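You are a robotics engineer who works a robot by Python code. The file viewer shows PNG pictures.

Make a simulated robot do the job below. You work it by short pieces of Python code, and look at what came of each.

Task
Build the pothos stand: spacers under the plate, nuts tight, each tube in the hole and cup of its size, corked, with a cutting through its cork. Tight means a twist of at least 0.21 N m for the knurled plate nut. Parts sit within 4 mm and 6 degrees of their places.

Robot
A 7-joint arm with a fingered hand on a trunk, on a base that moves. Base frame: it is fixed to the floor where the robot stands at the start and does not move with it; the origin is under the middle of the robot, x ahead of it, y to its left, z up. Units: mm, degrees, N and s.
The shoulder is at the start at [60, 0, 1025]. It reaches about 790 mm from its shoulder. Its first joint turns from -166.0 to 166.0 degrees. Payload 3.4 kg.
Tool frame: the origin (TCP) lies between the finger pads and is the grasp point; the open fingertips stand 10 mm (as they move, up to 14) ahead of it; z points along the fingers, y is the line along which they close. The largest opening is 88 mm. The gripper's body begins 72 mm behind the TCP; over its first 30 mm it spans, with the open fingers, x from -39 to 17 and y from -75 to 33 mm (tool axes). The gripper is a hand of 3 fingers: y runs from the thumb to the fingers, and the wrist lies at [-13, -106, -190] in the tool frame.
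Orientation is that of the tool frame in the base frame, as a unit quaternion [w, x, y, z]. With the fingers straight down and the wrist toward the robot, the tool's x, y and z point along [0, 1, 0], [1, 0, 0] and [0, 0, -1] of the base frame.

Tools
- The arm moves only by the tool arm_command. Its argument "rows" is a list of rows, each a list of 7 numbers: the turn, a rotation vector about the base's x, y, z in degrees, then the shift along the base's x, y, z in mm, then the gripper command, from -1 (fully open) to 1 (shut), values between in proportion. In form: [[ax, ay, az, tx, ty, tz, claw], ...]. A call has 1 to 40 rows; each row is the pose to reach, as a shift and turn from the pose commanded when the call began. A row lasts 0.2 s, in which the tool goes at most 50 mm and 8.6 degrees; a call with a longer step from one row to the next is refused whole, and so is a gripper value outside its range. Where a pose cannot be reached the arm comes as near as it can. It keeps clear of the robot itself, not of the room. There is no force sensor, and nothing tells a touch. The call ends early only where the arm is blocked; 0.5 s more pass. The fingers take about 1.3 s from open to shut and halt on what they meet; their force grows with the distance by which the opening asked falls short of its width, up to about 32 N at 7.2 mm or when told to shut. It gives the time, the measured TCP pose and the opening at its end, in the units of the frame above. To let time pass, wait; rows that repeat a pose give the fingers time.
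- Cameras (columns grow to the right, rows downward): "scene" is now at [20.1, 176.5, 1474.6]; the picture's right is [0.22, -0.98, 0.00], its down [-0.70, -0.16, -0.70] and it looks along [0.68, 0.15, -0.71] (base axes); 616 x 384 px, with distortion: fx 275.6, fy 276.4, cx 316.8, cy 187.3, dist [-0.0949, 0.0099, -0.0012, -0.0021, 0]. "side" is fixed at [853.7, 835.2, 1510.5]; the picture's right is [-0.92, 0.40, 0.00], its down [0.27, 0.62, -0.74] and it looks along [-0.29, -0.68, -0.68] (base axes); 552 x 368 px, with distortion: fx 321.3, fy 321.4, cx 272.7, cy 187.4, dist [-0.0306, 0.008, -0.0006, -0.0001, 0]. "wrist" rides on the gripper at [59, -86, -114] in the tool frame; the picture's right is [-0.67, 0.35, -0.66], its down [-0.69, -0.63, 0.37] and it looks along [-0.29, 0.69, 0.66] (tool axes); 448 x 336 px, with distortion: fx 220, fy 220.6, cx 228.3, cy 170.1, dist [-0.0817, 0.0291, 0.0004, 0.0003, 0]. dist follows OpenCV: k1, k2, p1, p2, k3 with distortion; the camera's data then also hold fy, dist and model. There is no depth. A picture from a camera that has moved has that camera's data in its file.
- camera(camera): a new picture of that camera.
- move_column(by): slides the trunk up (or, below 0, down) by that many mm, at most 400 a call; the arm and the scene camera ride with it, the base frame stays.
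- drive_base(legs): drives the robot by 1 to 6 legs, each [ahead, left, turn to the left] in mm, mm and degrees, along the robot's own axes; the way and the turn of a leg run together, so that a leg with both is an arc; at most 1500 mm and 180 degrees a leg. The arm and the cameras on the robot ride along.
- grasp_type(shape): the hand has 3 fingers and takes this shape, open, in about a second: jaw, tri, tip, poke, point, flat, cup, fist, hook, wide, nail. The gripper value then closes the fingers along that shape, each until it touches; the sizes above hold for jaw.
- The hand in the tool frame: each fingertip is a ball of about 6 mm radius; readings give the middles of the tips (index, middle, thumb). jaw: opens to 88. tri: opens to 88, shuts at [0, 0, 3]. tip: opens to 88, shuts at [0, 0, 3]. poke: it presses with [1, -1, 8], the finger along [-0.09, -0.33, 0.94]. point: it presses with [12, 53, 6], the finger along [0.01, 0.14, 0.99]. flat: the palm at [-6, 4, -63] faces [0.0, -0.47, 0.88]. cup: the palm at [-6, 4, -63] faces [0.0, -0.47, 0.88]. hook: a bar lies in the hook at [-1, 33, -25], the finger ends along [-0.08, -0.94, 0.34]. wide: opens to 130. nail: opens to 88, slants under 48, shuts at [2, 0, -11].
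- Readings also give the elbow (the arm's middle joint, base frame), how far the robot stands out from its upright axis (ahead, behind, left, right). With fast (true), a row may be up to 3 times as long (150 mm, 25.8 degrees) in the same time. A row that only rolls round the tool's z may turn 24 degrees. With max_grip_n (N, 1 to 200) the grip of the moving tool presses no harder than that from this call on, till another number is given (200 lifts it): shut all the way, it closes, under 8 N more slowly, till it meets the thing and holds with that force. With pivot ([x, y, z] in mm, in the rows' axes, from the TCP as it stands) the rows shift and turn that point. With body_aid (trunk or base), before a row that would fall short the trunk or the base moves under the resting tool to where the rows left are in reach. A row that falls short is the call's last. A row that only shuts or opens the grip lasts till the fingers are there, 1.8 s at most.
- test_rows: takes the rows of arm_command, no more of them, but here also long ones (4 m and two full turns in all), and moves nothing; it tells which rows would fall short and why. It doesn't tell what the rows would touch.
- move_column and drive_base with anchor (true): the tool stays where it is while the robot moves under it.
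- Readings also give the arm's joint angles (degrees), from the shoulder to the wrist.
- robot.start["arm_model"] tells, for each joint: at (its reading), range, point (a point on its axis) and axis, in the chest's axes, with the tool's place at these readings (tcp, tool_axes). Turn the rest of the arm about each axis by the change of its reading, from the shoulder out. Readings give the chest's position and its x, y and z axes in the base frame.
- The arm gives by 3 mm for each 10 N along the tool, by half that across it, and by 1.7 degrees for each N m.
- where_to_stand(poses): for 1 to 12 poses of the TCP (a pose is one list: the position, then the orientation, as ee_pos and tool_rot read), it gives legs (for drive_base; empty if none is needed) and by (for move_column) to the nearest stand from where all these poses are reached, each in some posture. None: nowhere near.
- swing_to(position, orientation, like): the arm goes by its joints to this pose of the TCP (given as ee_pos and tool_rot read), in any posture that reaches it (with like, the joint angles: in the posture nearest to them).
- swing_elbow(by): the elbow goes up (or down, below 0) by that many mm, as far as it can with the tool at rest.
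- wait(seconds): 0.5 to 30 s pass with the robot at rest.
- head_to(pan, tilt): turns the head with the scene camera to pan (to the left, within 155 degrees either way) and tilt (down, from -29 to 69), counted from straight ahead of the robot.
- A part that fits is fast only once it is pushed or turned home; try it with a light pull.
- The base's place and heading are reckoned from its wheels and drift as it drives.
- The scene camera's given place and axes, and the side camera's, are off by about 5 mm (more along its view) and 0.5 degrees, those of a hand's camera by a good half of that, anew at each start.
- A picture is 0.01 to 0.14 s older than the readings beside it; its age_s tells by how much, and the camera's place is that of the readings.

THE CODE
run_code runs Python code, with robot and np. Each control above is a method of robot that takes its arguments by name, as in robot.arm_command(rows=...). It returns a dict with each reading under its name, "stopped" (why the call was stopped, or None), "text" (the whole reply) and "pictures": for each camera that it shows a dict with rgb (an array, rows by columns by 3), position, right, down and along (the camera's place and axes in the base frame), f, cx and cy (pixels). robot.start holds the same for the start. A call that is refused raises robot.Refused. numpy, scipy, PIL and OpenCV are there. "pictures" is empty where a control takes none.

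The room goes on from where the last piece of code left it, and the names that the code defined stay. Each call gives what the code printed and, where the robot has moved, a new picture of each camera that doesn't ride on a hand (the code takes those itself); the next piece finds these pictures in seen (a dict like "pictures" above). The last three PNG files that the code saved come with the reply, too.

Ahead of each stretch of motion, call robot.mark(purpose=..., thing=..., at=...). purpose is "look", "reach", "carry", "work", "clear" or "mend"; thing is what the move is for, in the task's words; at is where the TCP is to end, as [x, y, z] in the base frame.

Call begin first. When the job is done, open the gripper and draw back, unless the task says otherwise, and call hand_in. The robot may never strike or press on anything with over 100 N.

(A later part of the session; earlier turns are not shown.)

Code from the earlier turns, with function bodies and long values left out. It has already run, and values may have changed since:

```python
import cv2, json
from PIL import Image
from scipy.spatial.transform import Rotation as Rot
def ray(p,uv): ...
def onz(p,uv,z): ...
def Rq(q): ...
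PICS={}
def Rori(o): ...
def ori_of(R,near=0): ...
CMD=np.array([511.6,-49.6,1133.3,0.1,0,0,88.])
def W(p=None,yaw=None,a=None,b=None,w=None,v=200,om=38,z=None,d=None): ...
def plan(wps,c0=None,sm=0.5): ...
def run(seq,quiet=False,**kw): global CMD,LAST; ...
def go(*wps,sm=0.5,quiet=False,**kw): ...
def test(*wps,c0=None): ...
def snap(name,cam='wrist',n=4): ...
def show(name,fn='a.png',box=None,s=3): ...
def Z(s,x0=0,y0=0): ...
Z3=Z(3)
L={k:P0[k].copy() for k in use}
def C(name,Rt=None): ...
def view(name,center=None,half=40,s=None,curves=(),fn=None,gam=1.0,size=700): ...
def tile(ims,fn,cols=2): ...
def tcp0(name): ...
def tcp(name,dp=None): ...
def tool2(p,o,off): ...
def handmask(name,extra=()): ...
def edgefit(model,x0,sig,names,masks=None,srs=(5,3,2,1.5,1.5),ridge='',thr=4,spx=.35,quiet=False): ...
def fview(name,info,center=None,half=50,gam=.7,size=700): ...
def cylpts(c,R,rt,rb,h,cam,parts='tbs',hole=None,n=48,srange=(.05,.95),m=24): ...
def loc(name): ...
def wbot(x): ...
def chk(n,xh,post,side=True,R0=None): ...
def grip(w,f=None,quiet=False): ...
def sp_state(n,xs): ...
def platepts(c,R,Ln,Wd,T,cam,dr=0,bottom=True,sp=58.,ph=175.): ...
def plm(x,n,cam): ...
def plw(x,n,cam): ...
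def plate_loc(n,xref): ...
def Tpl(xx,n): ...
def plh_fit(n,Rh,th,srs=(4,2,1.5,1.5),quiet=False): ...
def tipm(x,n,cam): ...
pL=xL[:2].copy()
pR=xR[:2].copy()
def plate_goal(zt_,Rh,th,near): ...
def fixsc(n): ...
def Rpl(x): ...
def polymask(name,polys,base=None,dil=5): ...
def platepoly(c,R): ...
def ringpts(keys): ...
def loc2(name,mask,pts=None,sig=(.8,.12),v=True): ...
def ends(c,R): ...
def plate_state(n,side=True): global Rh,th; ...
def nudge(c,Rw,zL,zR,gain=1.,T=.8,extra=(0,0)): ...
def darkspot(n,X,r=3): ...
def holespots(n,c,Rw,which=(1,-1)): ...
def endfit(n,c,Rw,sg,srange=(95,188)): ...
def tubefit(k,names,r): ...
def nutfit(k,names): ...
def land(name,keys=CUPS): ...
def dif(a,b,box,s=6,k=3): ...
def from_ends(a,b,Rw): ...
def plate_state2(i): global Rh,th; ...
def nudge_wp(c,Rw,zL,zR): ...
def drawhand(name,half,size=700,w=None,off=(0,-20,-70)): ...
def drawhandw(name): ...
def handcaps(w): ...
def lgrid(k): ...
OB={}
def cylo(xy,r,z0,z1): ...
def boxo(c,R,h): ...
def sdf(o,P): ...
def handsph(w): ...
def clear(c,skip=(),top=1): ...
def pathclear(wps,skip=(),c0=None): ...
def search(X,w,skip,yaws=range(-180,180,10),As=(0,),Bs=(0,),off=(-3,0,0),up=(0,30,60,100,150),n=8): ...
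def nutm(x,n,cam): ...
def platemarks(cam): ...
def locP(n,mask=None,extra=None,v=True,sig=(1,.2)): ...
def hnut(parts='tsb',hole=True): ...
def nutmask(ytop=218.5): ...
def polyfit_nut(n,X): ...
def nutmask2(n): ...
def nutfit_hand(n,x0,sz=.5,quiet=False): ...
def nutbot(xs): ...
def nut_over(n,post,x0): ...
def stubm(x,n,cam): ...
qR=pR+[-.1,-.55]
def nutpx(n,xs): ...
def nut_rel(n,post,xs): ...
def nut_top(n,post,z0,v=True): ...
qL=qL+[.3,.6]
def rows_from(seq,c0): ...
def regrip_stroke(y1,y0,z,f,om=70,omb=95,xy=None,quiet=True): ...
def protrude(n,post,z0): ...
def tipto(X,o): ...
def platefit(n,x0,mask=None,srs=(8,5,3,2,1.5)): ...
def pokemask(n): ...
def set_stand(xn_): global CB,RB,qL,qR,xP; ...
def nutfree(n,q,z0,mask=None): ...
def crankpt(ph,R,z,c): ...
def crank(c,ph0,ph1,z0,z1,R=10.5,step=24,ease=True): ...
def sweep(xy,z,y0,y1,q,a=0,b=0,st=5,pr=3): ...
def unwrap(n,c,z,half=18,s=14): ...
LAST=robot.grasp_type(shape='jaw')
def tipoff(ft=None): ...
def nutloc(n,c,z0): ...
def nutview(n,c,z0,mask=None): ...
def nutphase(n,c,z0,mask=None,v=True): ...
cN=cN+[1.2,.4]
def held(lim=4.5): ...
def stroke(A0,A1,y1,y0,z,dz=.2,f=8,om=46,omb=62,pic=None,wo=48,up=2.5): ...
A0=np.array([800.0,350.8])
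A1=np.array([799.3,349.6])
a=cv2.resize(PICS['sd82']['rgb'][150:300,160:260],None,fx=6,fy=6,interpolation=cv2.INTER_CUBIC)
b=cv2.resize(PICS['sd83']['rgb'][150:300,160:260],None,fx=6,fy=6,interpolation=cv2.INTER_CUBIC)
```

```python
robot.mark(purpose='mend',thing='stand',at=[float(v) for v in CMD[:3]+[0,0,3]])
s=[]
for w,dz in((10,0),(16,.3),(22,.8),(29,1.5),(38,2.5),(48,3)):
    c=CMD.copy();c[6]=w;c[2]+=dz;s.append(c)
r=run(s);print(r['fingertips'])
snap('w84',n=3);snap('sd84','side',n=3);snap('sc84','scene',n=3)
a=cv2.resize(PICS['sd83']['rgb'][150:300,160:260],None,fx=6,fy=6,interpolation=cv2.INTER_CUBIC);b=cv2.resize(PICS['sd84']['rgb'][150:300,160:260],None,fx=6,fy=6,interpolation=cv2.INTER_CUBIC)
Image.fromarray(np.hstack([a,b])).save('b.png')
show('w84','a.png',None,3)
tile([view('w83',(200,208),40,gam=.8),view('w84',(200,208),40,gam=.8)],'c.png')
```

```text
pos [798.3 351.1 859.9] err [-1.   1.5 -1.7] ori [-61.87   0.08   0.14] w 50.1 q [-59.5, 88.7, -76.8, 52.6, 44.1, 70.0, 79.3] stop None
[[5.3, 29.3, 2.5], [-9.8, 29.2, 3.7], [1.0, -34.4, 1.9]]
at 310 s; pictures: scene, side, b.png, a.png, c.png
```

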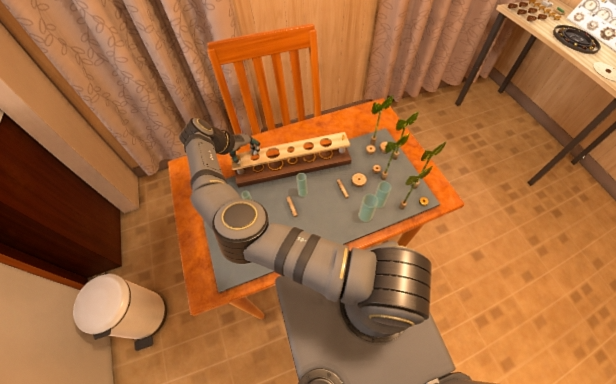

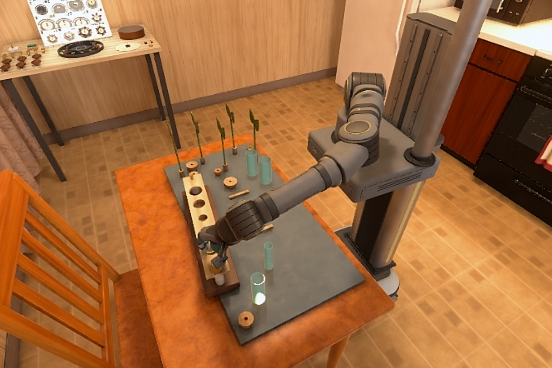

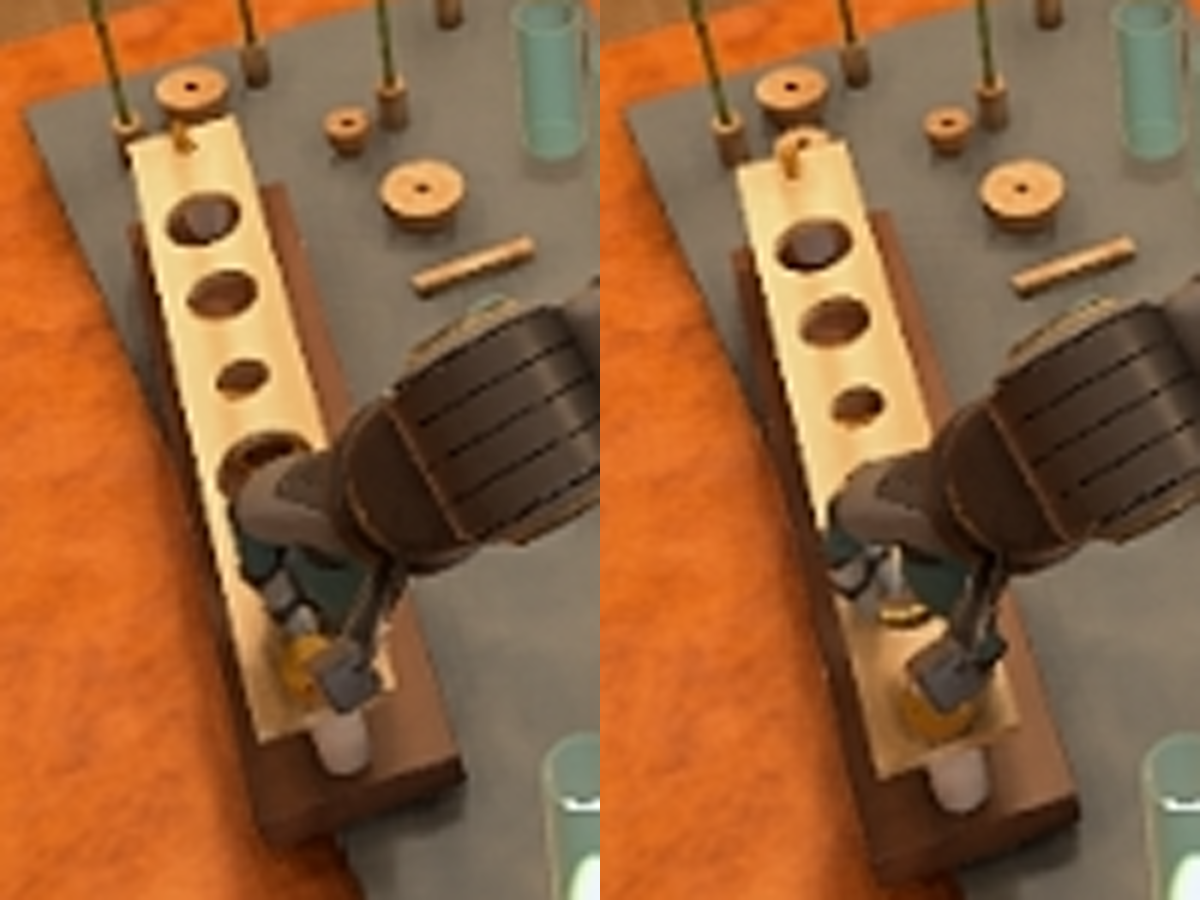

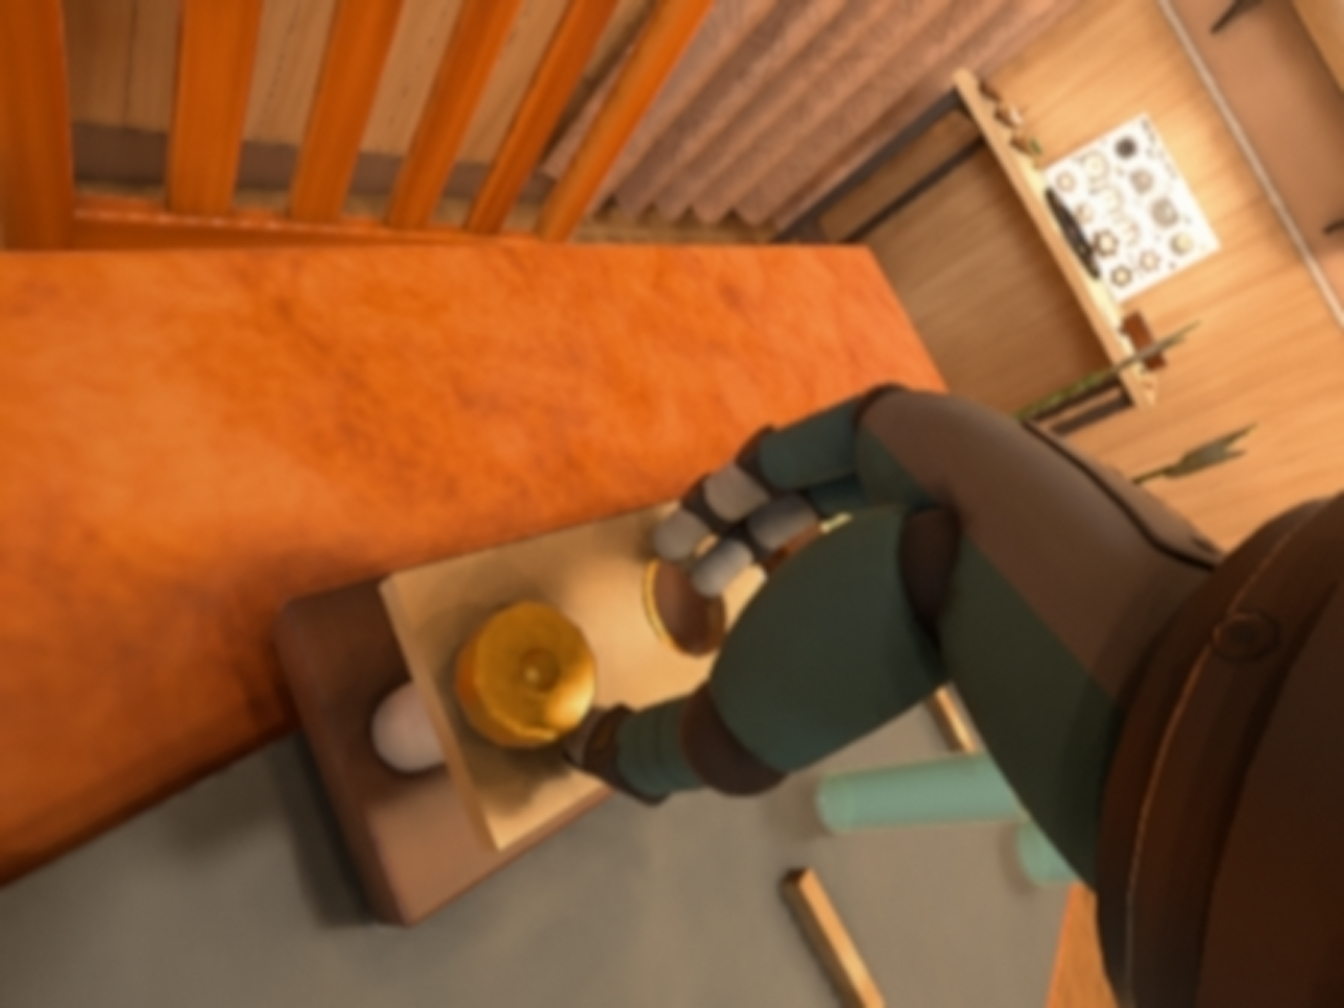

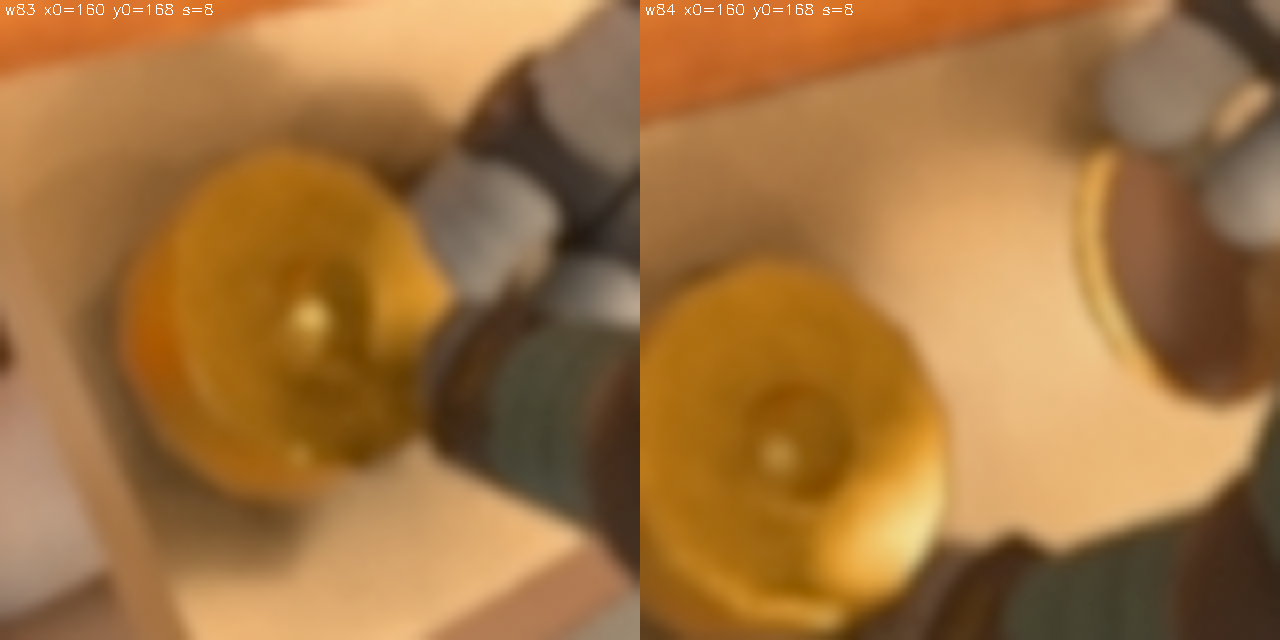

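```python
n='w84'
c1=onz(C(n),Z3(383,580),846.7);c2=onz(C(n),Z3(500,848),846.7);h1=onz(C(n),Z3(690,603),846.7);print(c1,c2,np.linalg.norm(c1-c2),h1)
zs=Z(6,160,150);hs=[onz(C('sd84'),zs(u-600,v),846.7) for u,v in((813,245),(833,321),(858,406))];print(np.round(hs,1))
print(pL,pR)
```

```text
[832.38 399.87 846.7 ] [775.95 399.96 846.7 ] 56.42994217462005 [799.97 324.6  846.7 ]
[[787.   93.9 846.7]
 [790.8 151.  846.7]
 [793.5 210.1 846.7]]
[748.83 350.13] [775.33   1.31]
at 310 s; pictures: none, as the robot has not moved
```

```python
mw=polymask('w84',[np.array([(150,198),(200,198),(200,252),(150,252)]),np.array([(215,160),(300,130),(300,200),(228,200)])])
ms=polymask('sd84',[np.array([(196,226),(260,196),(260,275),(207,275),(196,252)])],dil=1)
x,ii=edgefit(plw,[793.5,209,846.7,86.6,0,0],[4,4,.7,2,.3,.3],['w84','sd84'],masks={'w84':mw,'sd84':ms},srs=(8,5,3,2,1.5))
Rw=Rpl(x);print(x[:3]+175*Rw[:,0],x[:3]-175*Rw[:,0],'centre moved',x[:2]-(pL+pR)/2,np.linalg.norm(x[:2]-(pL+pR)/2))
xs=x.copy();q=(x[:3]+175*Rw[:,0])[:2]
m=lambda y,nn,cam:cylpts(y[:3],np.eye(3),13.85,13.85,y[3],cam,'tsb',m=5)
y,i2=edgefit(m,[*q,858,8.7],[.6,.6,3,1],['w84'],srs=(6,4,2,1.5),thr=3);print(y[:2]-q)
R,t=tcp('w84');print('nut in tool',R.T@(y[:3]-t))
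tile([fview('w84',ii,(180,225),90),fview('sd84',ii,(205,220),70),fview('w84',i2,(176,225),36),nutview('w84',q,858,handmask('w84'))],'a.png')
```

```text
fit [793.42 207.87 844.74  86.74   0.41   0.31] sd [0.11 0.18 0.25 0.04 0.27 0.07] {'w84': (41, 0.25), 'sd84': (217, 0.13)}
[803.38 382.58 843.78] [783.47  33.16 845.69] centre moved [31.34 32.15] 44.8973746711919
fit [803.47 382.1  856.45   8.75] sd [0.05 0.2  0.34 0.23] {'w84': (75, 0.23)}
[ 0.1  -0.49]
nut in tool [ 18.71 -25.37   3.76]
at 310 s; pictures: a.png
```

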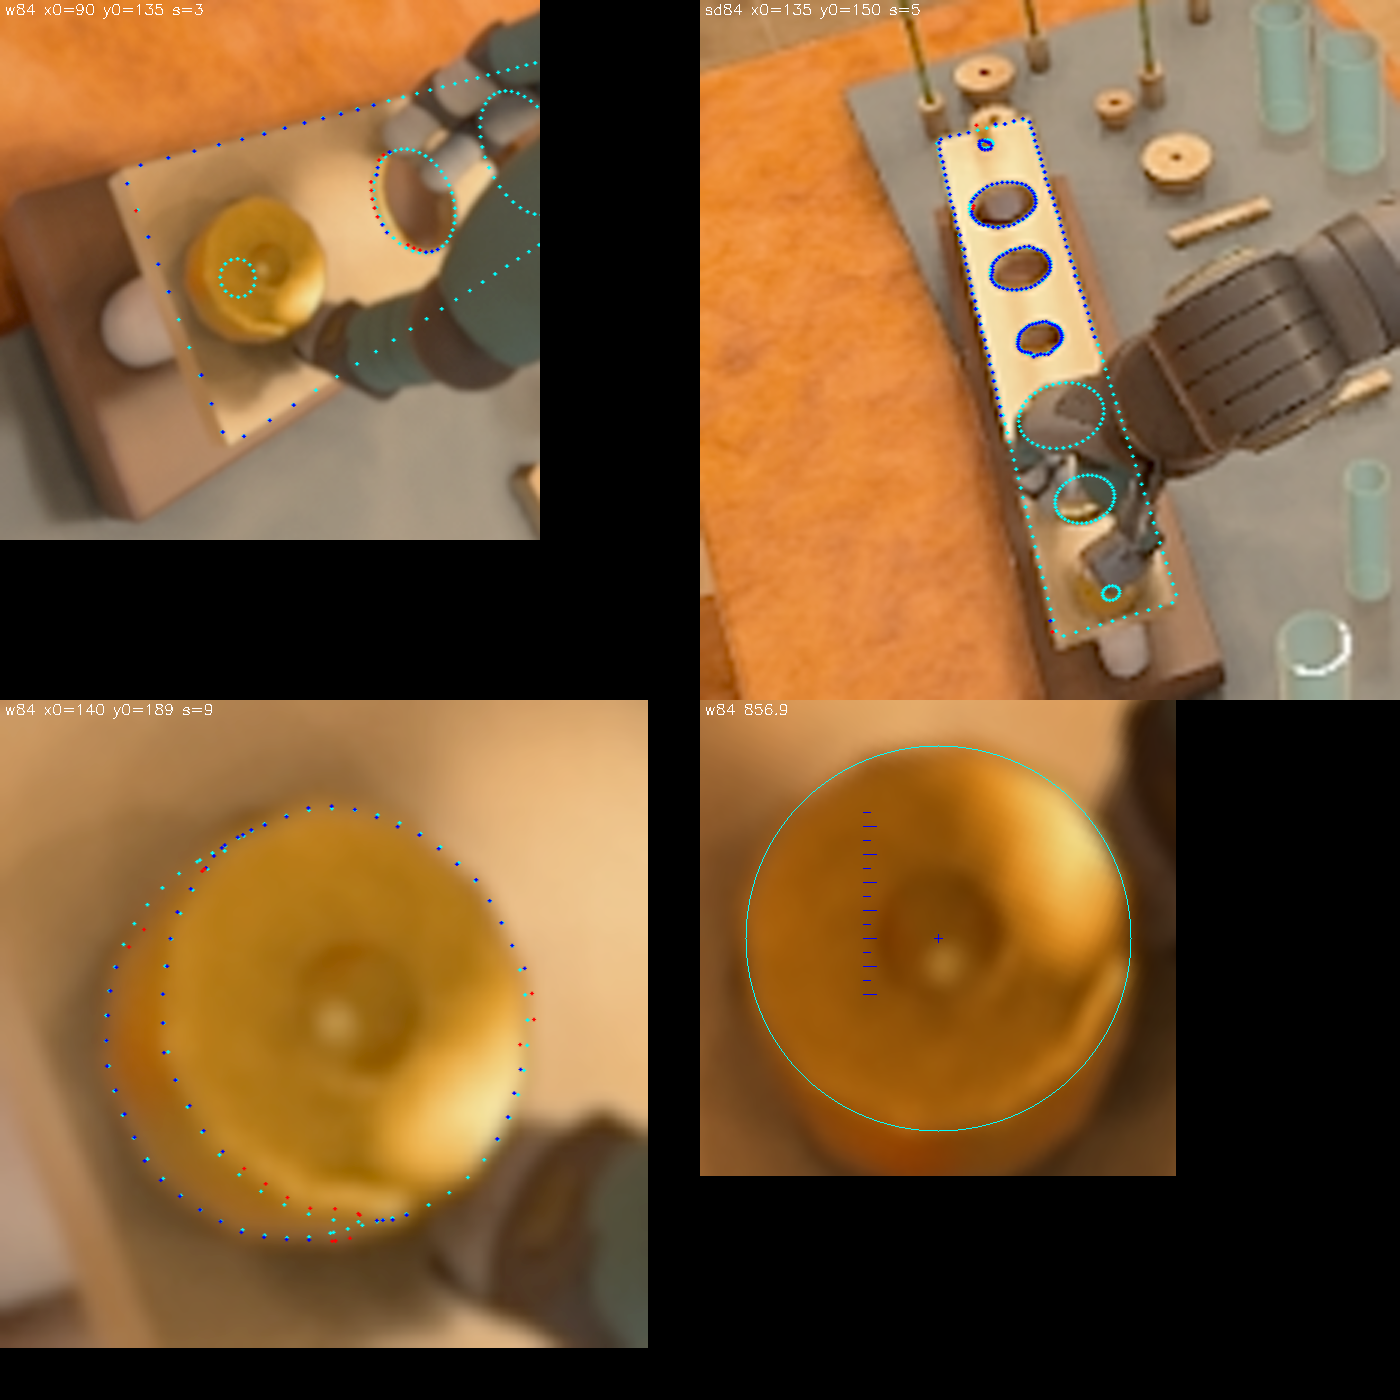

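```python
set_stand([793.4,207.9,846.7,86.74]);cN=np.array([803.5,382.2]);print(qL,qR)
o=[80,0,0];pN=tool2(np.r_[cN,0],o,[-1.8,0,0])[:2]-[.8,1.0]
R=Rori(CMD[3:6]);away=-2.5*R[:,0]
robot.mark(purpose='reach',thing='left plate nut',at=[float(pN[0]),float(pN[1]),864.])
wp=[W(d=[away[0],away[1],7],v=25),W(z=880,v=40),W([*pN,880],yaw=55,om=42),W([*pN,864],yaw=80,w=42,v=25,om=35)]
print(pathclear(wp,skip=('postL',)));test(*wp)
r=go(*wp,sm=.4);print(r['fingertips'])
snap('w85',n=3);n='w85';print(locP(n,nutmask2(n)));y,ii=nutfree(n,cN,858,nutmask2(n));R,t=tcp(n);print('nut in tool',R.T@(np.r_[cN+y[:2],y[2]]-t),'tcp z',t[2])
tile([fview(n,ii,(216,212),40),nutview(n,cN,858)],'a.png')
```

```text
[803.35 382.57] [783.45  33.23]
((4.4, 'plate', 2), array([799., 350., 862., -62.,   0.,   0.,  48.]))
every row is in reach
fingertips at the last pose, as now bent (base frame): [[801.0, 412.0, 860.0], [815.0, 410.0, 860.0], [796.0, 355.0, 861.0]]
pos [799.9 381.5 864.2] err [-1.03 -0.01  0.2 ] ori [80.24  0.12  0.1 ] w 42.3 q [-18.8, 64.0, -11.1, 57.5, 55.5, 56.0, -96.7] stop None
[[5.2, 27.1, 3.8], [-8.8, 27.2, 3.4], [-0.2, -28.5, 0.9]]
fit [-0.33  0.38  0.23  0.01 -0.    0.01] sd [0.51 0.53 0.77 0.2  0.2  0.19] {'w85': (19, 0.28)}
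w85 true-cmd [-1.18  0.64  0.27] [0.25 0.11 0.18]
[-1.18  0.64  0.27]
fit [ -2.77   1.07 857.68] sd [0.21 0.21 0.36] {'w85': (80, 0.28)}
nut in tool [-0.8   1.29  6.59] tcp z 864.2734951176423
at 315 s; pictures: scene, side, a.png
```

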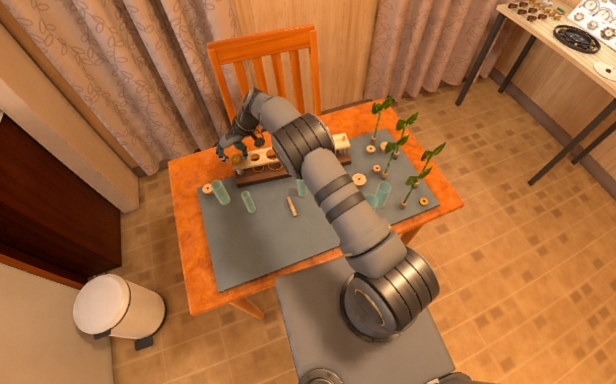

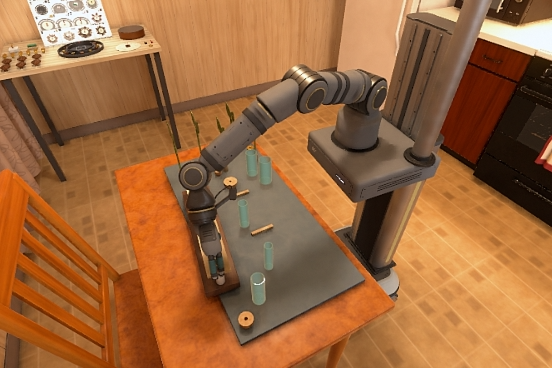

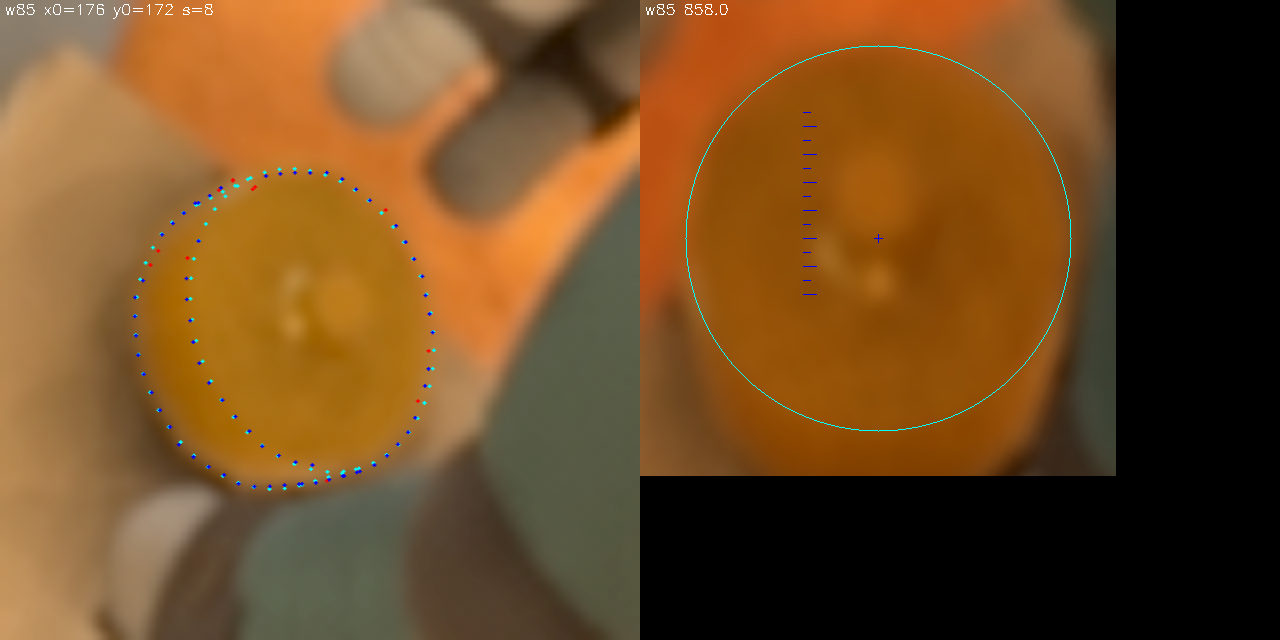

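```python
cN=np.array([800.7,383.2])
robot.mark(purpose='work',thing='left plate nut',at=[800.,382.5,858.3])
go(W([CMD[0]-.7,CMD[1]+.9,858.3],w=36,v=20),sm=.2)
grip(0,10,quiet=True);print(held(),LAST['fingertips'],LAST['ee_pos'])
snap('w86c',n=2);ih,ii=nutloc('w86c',cN,857.6);print(ih)
def turn(dy,om=25,piv=None):
    R=Rori(CMD[3:6]);p=np.zeros(3) if piv is None else np.r_[piv[:2],0];X=CMD[:3]+R@p;o=CMD[3:6]+[dy,0,0]
    r=go(W(tool2(X,o,p),yaw=o[0],om=om),sm=.2,quiet=True)
    print('yaw',CMD[3],'err %.2f'%(ori_of(Rq(r['tool_rot']),CMD[3])[0]-CMD[3]),(np.array(r['ee_pos'])-CMD[:3]).round(1),r['fingertips'],tipoff())
if -3.2<ih[0]<0.2:
    turn(-20,piv=[ih[0],0]);snap('w86',n=2);ih2,ii=nutloc('w86',cN,857.6);print(ih2)
    tile([view('w86c',(216,212),32,gam=.8),view('w86',(216,212),32,gam=.8)],'a.png')
```

```text
pos [801.4 383.2 857.6] err [ 1.17  0.79 -0.7 ] ori [80.13  0.03  0.34] w 36.0 q [-18.7, 65.1, -10.9, 56.6, 55.5, 55.7, -96.6] stop None
[ 0.2 -0.8 17.8] [[4.2, 16.6, 3.0], [-9.6, 14.1, 3.4], [0.2, -18.6, 1.7]] [801.5, 383.3, 857.5]
[ 0.57 -0.49 -0.02]
at 318 s; pictures: scene, side
```

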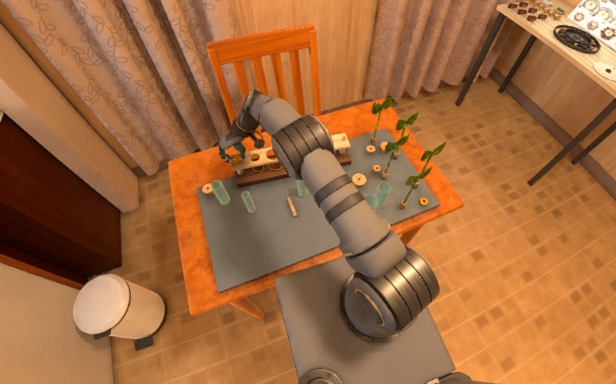

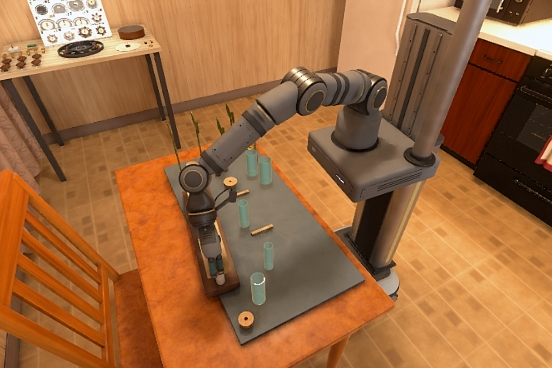

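```python
def nut_in_tool(name,c,z0):
    snap(name,n=1);ih,ii=nutloc(name,c,z0);R,t=tcp(name);X=t+R@ih;d=X-C(name)['position'];X=X+d*(z0-X[2])/d[2]*.5
    return R.T@(X-t)
def centre(name,c,z0,xt=-1.8,tol=.9,tries=3):
    for k in range(tries+1):
        ih=nut_in_tool(name,c,z0);print(' nut in tool',ih.round(1),'err',(np.array(LAST['ee_pos'])-CMD[:3]).round(1))
        if abs(ih[0]-xt)<tol and abs(ih[1])<2.2 or k==tries:return ih
        d=Rori(CMD[3:6])@np.array([ih[0]-xt,ih[1]*.6,0]);q=CMD.copy();q[:3]+=d;run([q],quiet=True)
c=CMD.copy();c[6]=34;s=[c.copy()];c[:3]+=Rori(c[3:6])@[2.4,0,0];s+=[c.copy()];run(s,quiet=True)
ih=centre('w86o',cN,857.6)
grip(0,10,quiet=True);print(held(),LAST['fingertips'],LAST['ee_pos'])
ih=nut_in_tool('w86c',cN,857.6);print(ih)
if -3.2<ih[0]<-0.3:
    turn(-20,piv=[ih[0],0]);print(nut_in_tool('w86',cN,857.6))
    tile([view('w86c',(216,212),32,gam=.8),view('w86',(216,212),32,gam=.8)],'a.png')
```

```text
nut in tool [-2.8  1.   1.2] err [-0.2 -0.8  0.5]
 nut in tool [-1.2 -0.4  0.7] err [1.5 1.7 0.1]
[-0.5 -1.6 17.8] [[6.8, 14.6, 4.0], [-9.6, 13.7, 3.8], [0.4, -19.3, 3.5]] [800.6, 385.1, 858.7]
[-1.39 -0.78  0.97]
yaw 60.0 err 0.20 [1.1 1.1 0. ] [[6.2, 12.7, 3.8], [-9.0, 12.4, 2.4], [-4.0, -18.4, 2.1]] [-1.1 -2.1 16.5]
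[-1.33 -0.65  0.79]
at 323 s; pictures: scene, side, a.png
```

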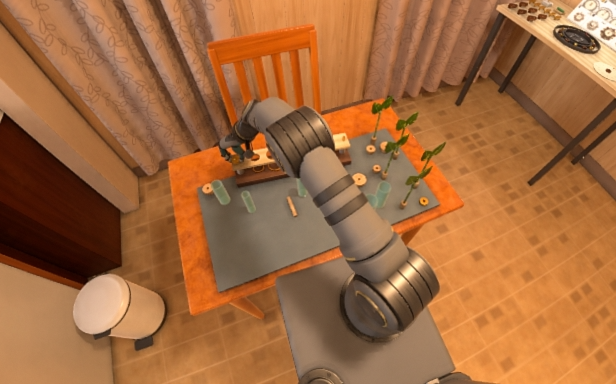

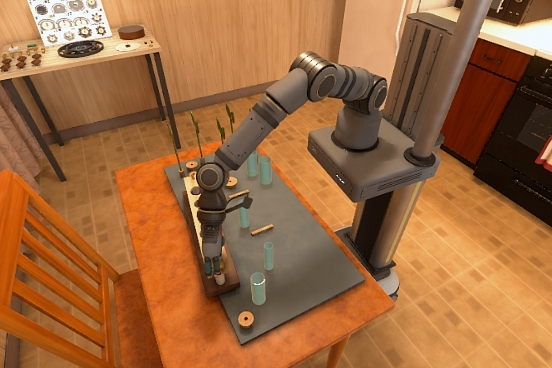

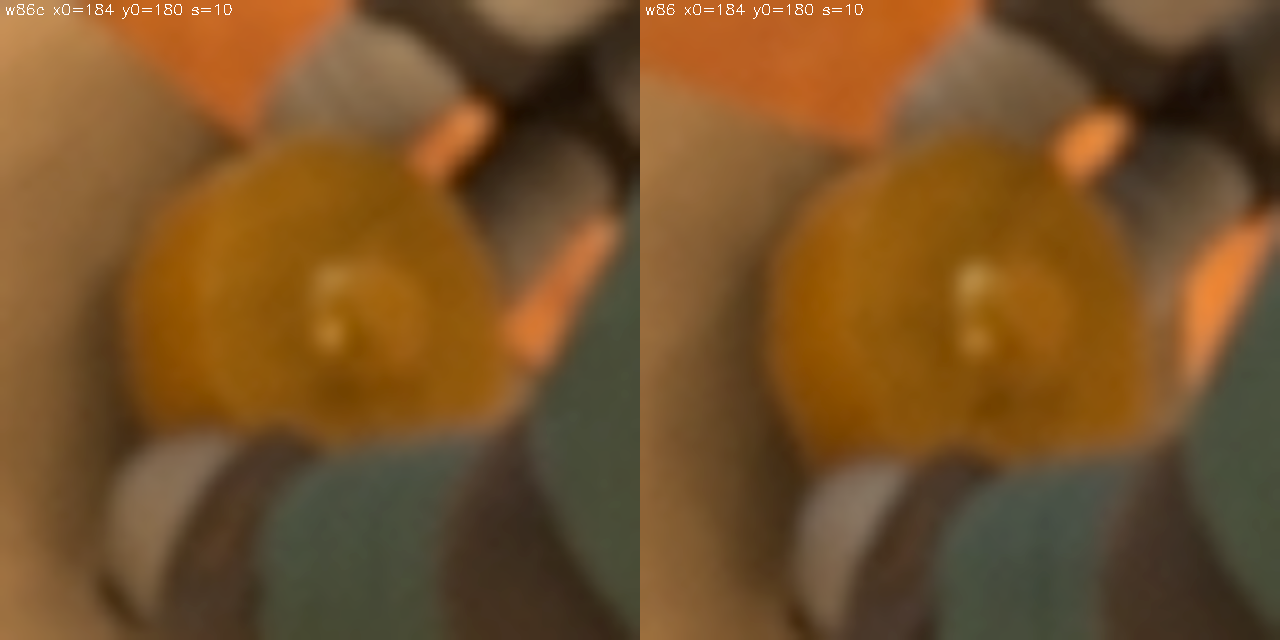

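```python
grip(0,24,quiet=True);print(LAST['fingertips'],tipoff(),np.array(LAST['ee_pos'])-CMD[:3],ori_of(Rq(LAST['tool_rot']),CMD[3]))
ih=nut_in_tool('w87',cN,857.6);print(ih);ims=['w86','w87']
for n in('w88','w89'):
    if not(-3.5<ih[0]<0.3):break
    turn(-10,piv=[ih[0],0]);ih=nut_in_tool(n,cN,857.6);print(ih);ims.append(n)
    if LAST['fingertips'][2][0]<-7:break
tile([view(n,(216,214),32,gam=.8) for n in ims],'a.png')
for n in ['w85','w86c']+ims:nutphase(n,cN,857.6)
```

```text
[[3.2, 13.0, 3.0], [-8.9, 12.3, 3.0], [-4.3, -17.3, 2.2]] [-2.  -1.8 15.7] [ 0.85  1.5  -0.1 ] [60.2   0.03  0.11]
[-1.62 -1.21  0.28]
yaw 50.0 err 0.48 [ 0.4  2.  -1. ] [[3.2, 13.0, 3.0], [-9.0, 12.4, 2.7], [-5.6, -17.4, 2.1]] [-2.2 -1.9 15.9]
[-2.26 -1.71 -0.07]
yaw 40.0 err 1.07 [ 2.   1.2 -0.2] [[3.7, 13.0, 3.2], [-9.0, 12.4, 2.7], [-7.1, -18.3, 1.7]] [-1.9 -2.6 16.6]
[-2.26 -1.22  0.6 ]
w85 corner 15.5 [(13.6, 0.14, 109), (26.3, 0.05, 98), (15.6, 0.21, 43)] z 857.9
w86c corner 10.3 [(9.9, 0.35, 70), (15.9, 0.07, 55), (9.5, 0.27, 38)] z 858.1
w86 corner 13.4 [(16.2, 0.06, 79), (12.5, 0.16, 61), None] z 857.5
w87 corner 23.5 [(19.4, 0.05, 76), (15.5, 0.1, 57), (26.5, 0.59, 37)] z 857.6
w88 corner 12.1 [(12.6, 0.29, 61), (8.6, 0.17, 58), (14.9, 0.32, 40)] z 857.4
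w89 corner 6.0 [(2.4, 0.32, 71), (7.7, 0.16, 59), (11.1, 0.37, 41)] z 857.7
at 326 s; pictures: scene, side, a.png
```

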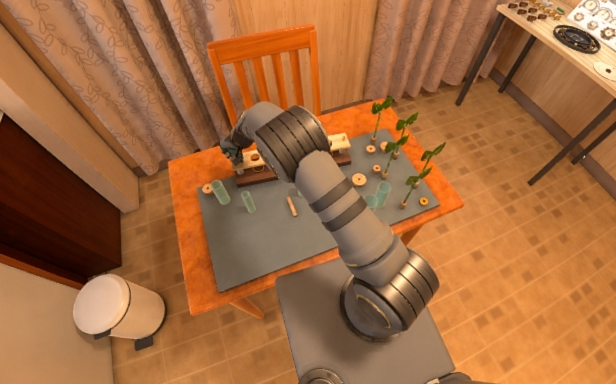

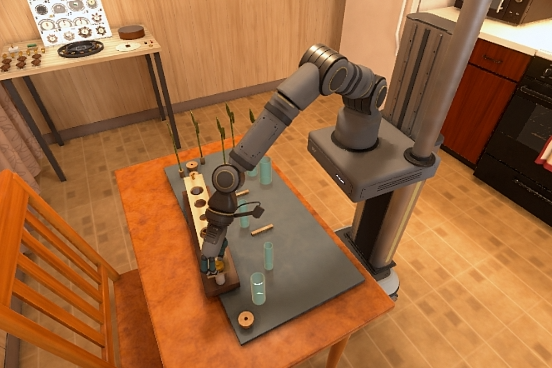

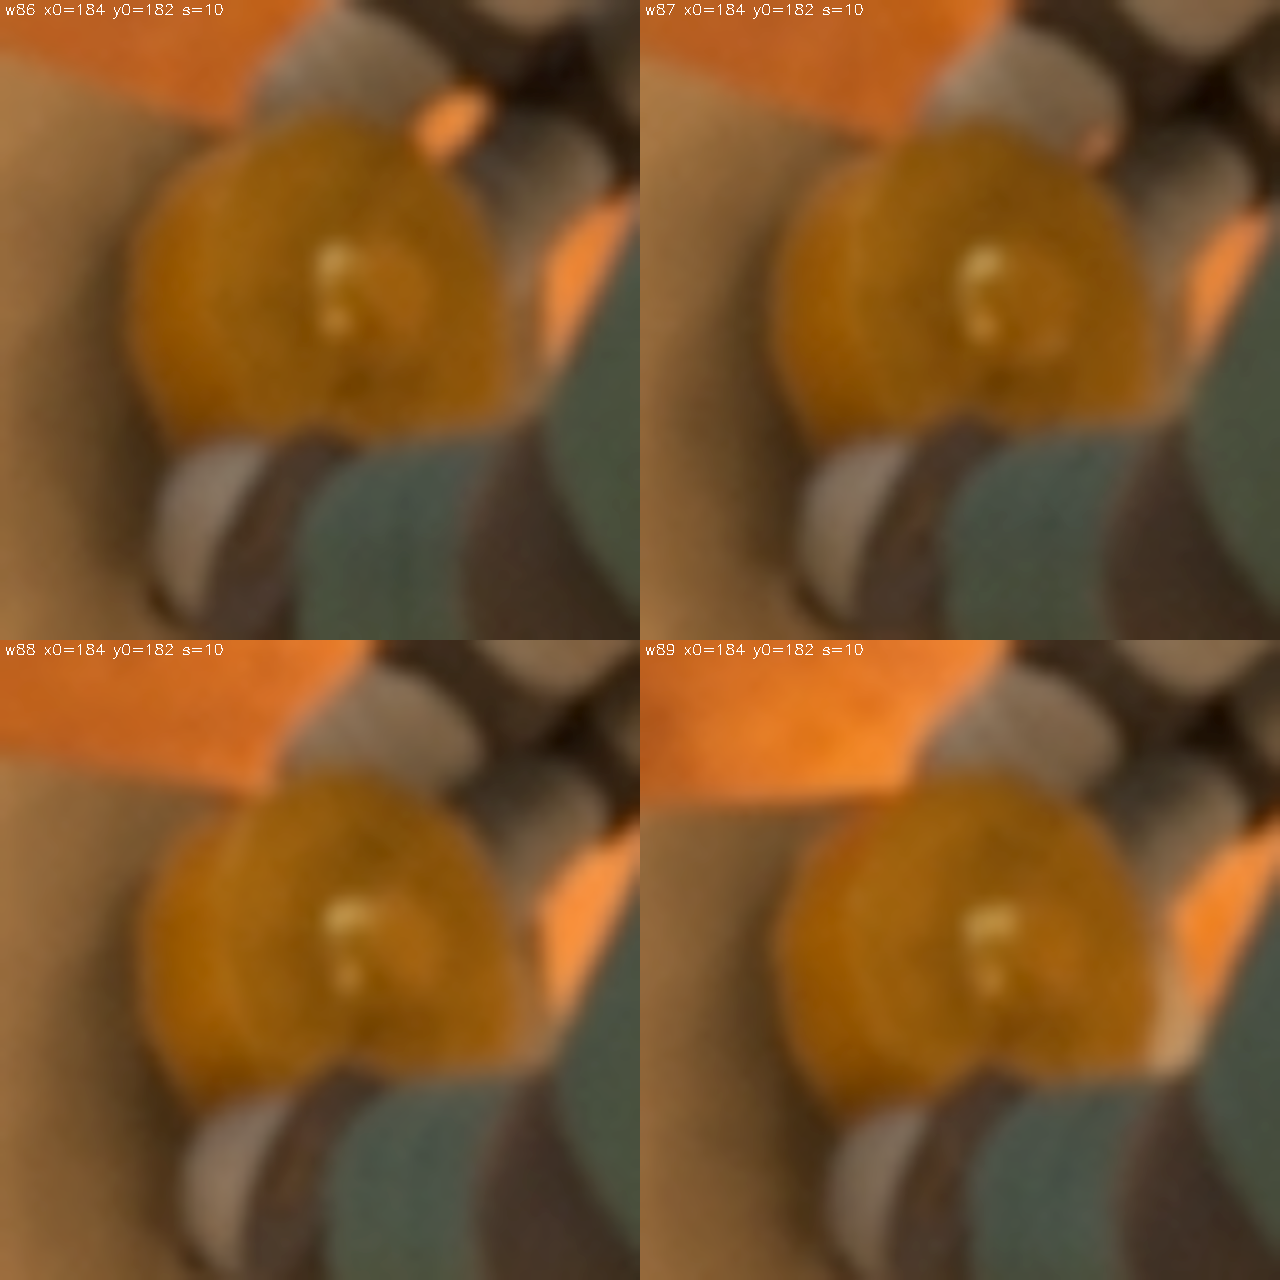

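```python
snap('sd89','side',n=2);ya=ori_of(Rq(LAST['tool_rot']),40);qa=np.array(LAST['joint angles'])
robot.mark(purpose='clear',thing='left plate nut',at=[float(v) for v in CMD[:3]])
grip(42,quiet=True);yb=ori_of(Rq(LAST['tool_rot']),40);print(ya,yb,LAST['fingertips'],np.array(LAST['ee_pos'])-CMD[:3],np.array(LAST['joint angles'])-qa)
snap('w90',n=3);snap('sd90','side',n=2)
# rotation of the hand camera between loaded and free, from the far background
def relrot(a,b,mask=None):
    A,B=C(a),C(b);ga=cv2.cvtColor(A['rgb'],cv2.COLOR_RGB2GRAY);gb=cv2.cvtColor(B['rgb'],cv2.COLOR_RGB2GRAY)
    p0=cv2.goodFeaturesToTrack(ga,300,.01,6).reshape(-1,2);p0=p0[handmask(a)(p0)&(p0[:,1]<125)]
    p1,st,er=cv2.calcOpticalFlowPyrLK(ga,gb,p0.astype(np.float32),None,winSize=(15,15),maxLevel=2);ok=st.ravel()==1
    Ra=tcp(a)[0];da=np.array([ray(A,u) for u in p0[ok]]);db=np.array([ray(A,u) for u in p1[ok]])
    da=da.reshape(len(da),-1)[:,-3:];db=db.reshape(len(db),-1)[:,-3:];w=np.ones(len(da))
    for k in range(4):
        Rr,_=Rot.align_vectors(da,db,weights=w);e=np.linalg.norm(Rr.apply(db)-da,axis=1);w=1/(1+(e/.001)**2)
    return Rr.as_rotvec(degrees=True),len(da),np.median(e)*220
print(relrot('w89','w90'))
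Image.fromarray(np.hstack([dif('sd84','sd90',(160,150,260,310),5,2),dif('sd89','sd90',(160,150,260,310),5,2)])).save('b.png');show('w90','a.png',None,2)
```

```text
[41.07 -0.26 -0.01] [40.1  -0.1   0.05] [[5.1, 24.7, 3.2], [-9.2, 28.6, 2.9], [1.1, -24.9, 2.1]] [ 1.51  0.89 -0.3 ] [-0.6 -0.1 -0.6  0.4 -0.1 -0.6  1.4]
(array([-0.04,  0.12, -1.01]), 152, np.float64(0.2549109396527318))
at 328 s; pictures: scene, side, b.png, a.png
```

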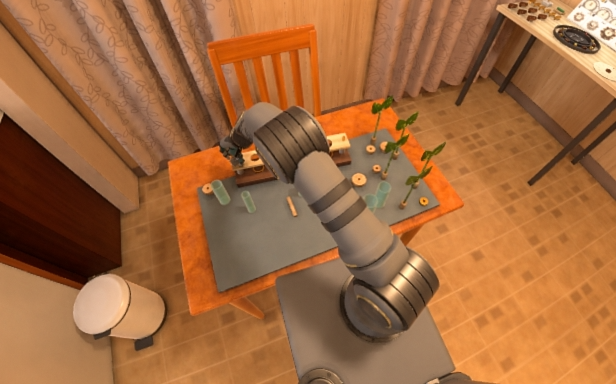

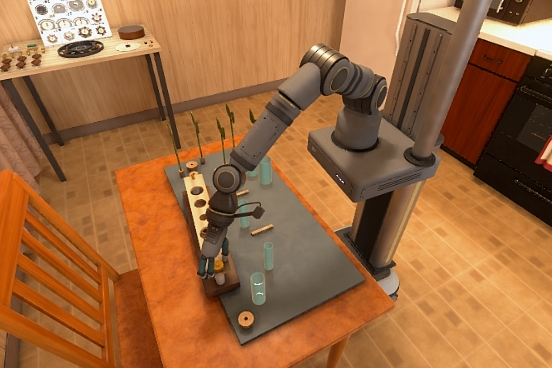

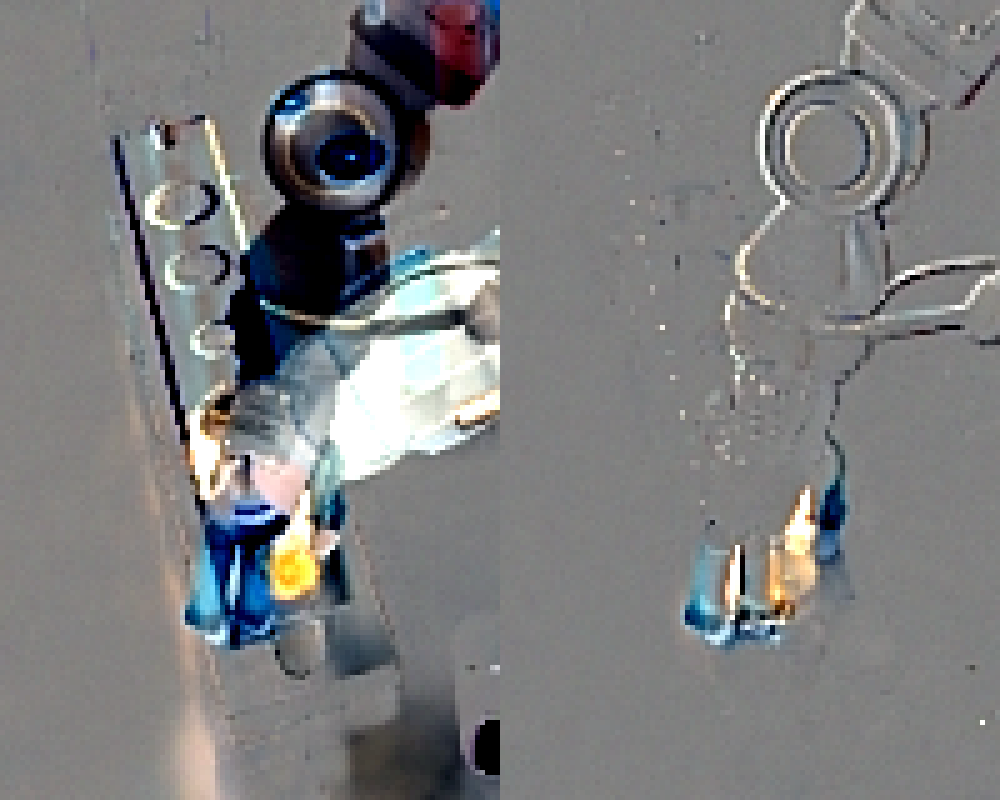

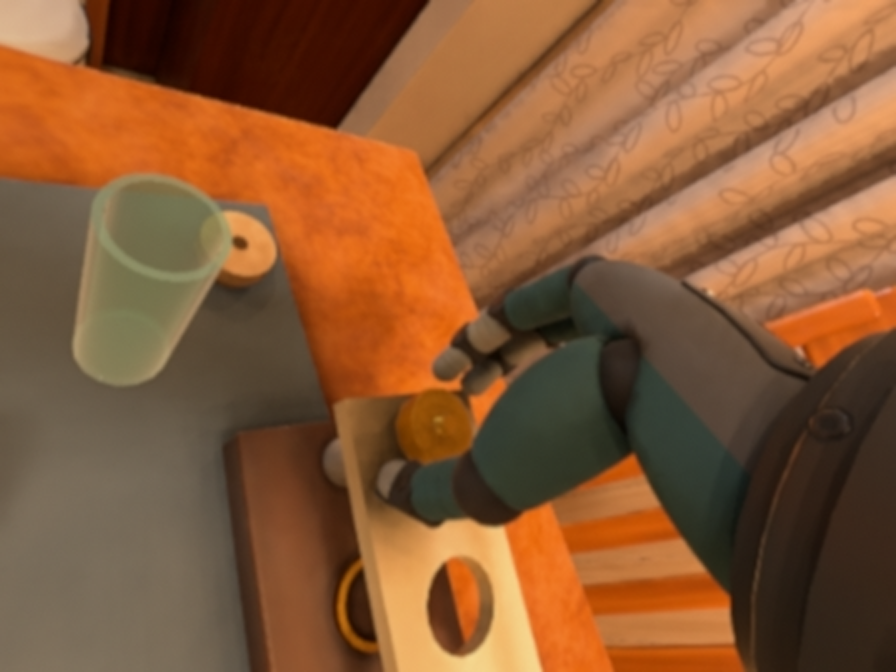

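```python
mw=polymask('w90',[np.array([(195,160),(290,150),(290,235),(195,235)])])
ms=polymask('sd90',[np.array([(207,196),(215,160),(262,160),(260,250),(215,268),(196,282),(194,240),(204,225)])],dil=1)
x,ii=edgefit(plw,[791,208,846.7,86.6,0,0],[3,3,.4,1,.2,.15],['w90','sd90'],masks={'w90':mw,'sd90':ms},srs=(5,3,2,1.5))
set_stand(x);print(qL,qR);OB['nutA']=cylo(qL,14,847,858.5)
tile([fview('w90',ii,(215,250),85),fview('sd90',ii,(205,220),70)],'a.png')
XB=np.r_[L['nutB'][:2],771.5]
print(search(XB,38,('nutB',),yaws=range(-90,40,5),Bs=(0,5),off=(-.5,0,0),up=(0,30,60,100,150,200),n=6))
for y in range(-130,100,10):print(y,clear(np.r_[qR,858,y,0,0,48],('postR','plate','spR')),end='; ')
print({k:v for k,v in OB.items() if k in('c1l','c2l','c1s','shelf')})
```

```text
fit [790.81 207.76 845.87  86.28  -0.11  -0.17] sd [0.12 0.09 0.18 0.06 0.15 0.07] {'w90': (63, 0.13), 'sd90': (199, 0.15)}
[802.17 382.34] [779.44  33.18]
[((17.4, 'c2l', 0), -40, 0, 5), ((15.4, 'c2l', 0), -35, 0, 5), ((13.6, 'c2l', 0), -30, 0, 5), ((13.5, 'c1l', 11), -35, 0, 0), ((12.1, 'c2l', 0), -25, 0, 5), ((12.0, 'c2l', 0), -30, 0, 0)]
-130 (57.0, 'c5l', 0); -120 (51.0, 'c5l', 0); -110 (46.2, 'c5l', 0); -100 (43.1, 'c5l', 0); -90 (40.9, 'c5l', 3); -80 (36.4, 'c5l', 3); -70 (34.6, 'c5l', 3); -60 (35.6, 'c5l', 3); -50 (38.2, 'c5l', 3); -40 (42.7, 'c5l', 3); -30 (49.1, 'c5l', 3); -20 (56.3, 'c5l', 3); -10 (54.0, 'c3l', 12); 0 (46.1, 'c3l', 14); 10 (39.7, 'c3l', 14); 20 (37.9, 'c3l', 14); 30 (41.0, 'c3l', 14); 40 (33.2, 'c5l', 12); 50 (18.9, 'c3l', 15); 60 (12.6, 'c3l', 15); 70 (7.3, 'c5l', 12); 80 (2.8, 'c5l', 12); 90 (2.2, 'c5l', 12); {'c1s': ('c', array([530.56, -77.69]), 4.5, 789, 925), 'c1l': ('b', array([530.56, -77.69, 933.  ]), array([[-0.08, -1.  ,  0.  ],
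       [ 1.  , -0.08,  0.  ],
       [ 0.  ,  0.  ,  1.  ]]), array([40.,  6., 31.])), 'c2l': ('b', array([ 586.65, -154.07,  933.  ]), array([[-0.08, -1.  ,  0.  ],
       [ 1.  , -0.08,  0.  ],
       [ 0.  ,  0.  ,  1.  ]]), array([40.,  6., 31.])), 'shelf': ('b', array([260., 215., 908.]), array([[1., 0., 0.],
       [0., 1., 0.],
       [0., 0., 1.]]), array([155., 145.,  40.]))}
at 328 s; pictures: a.png
```

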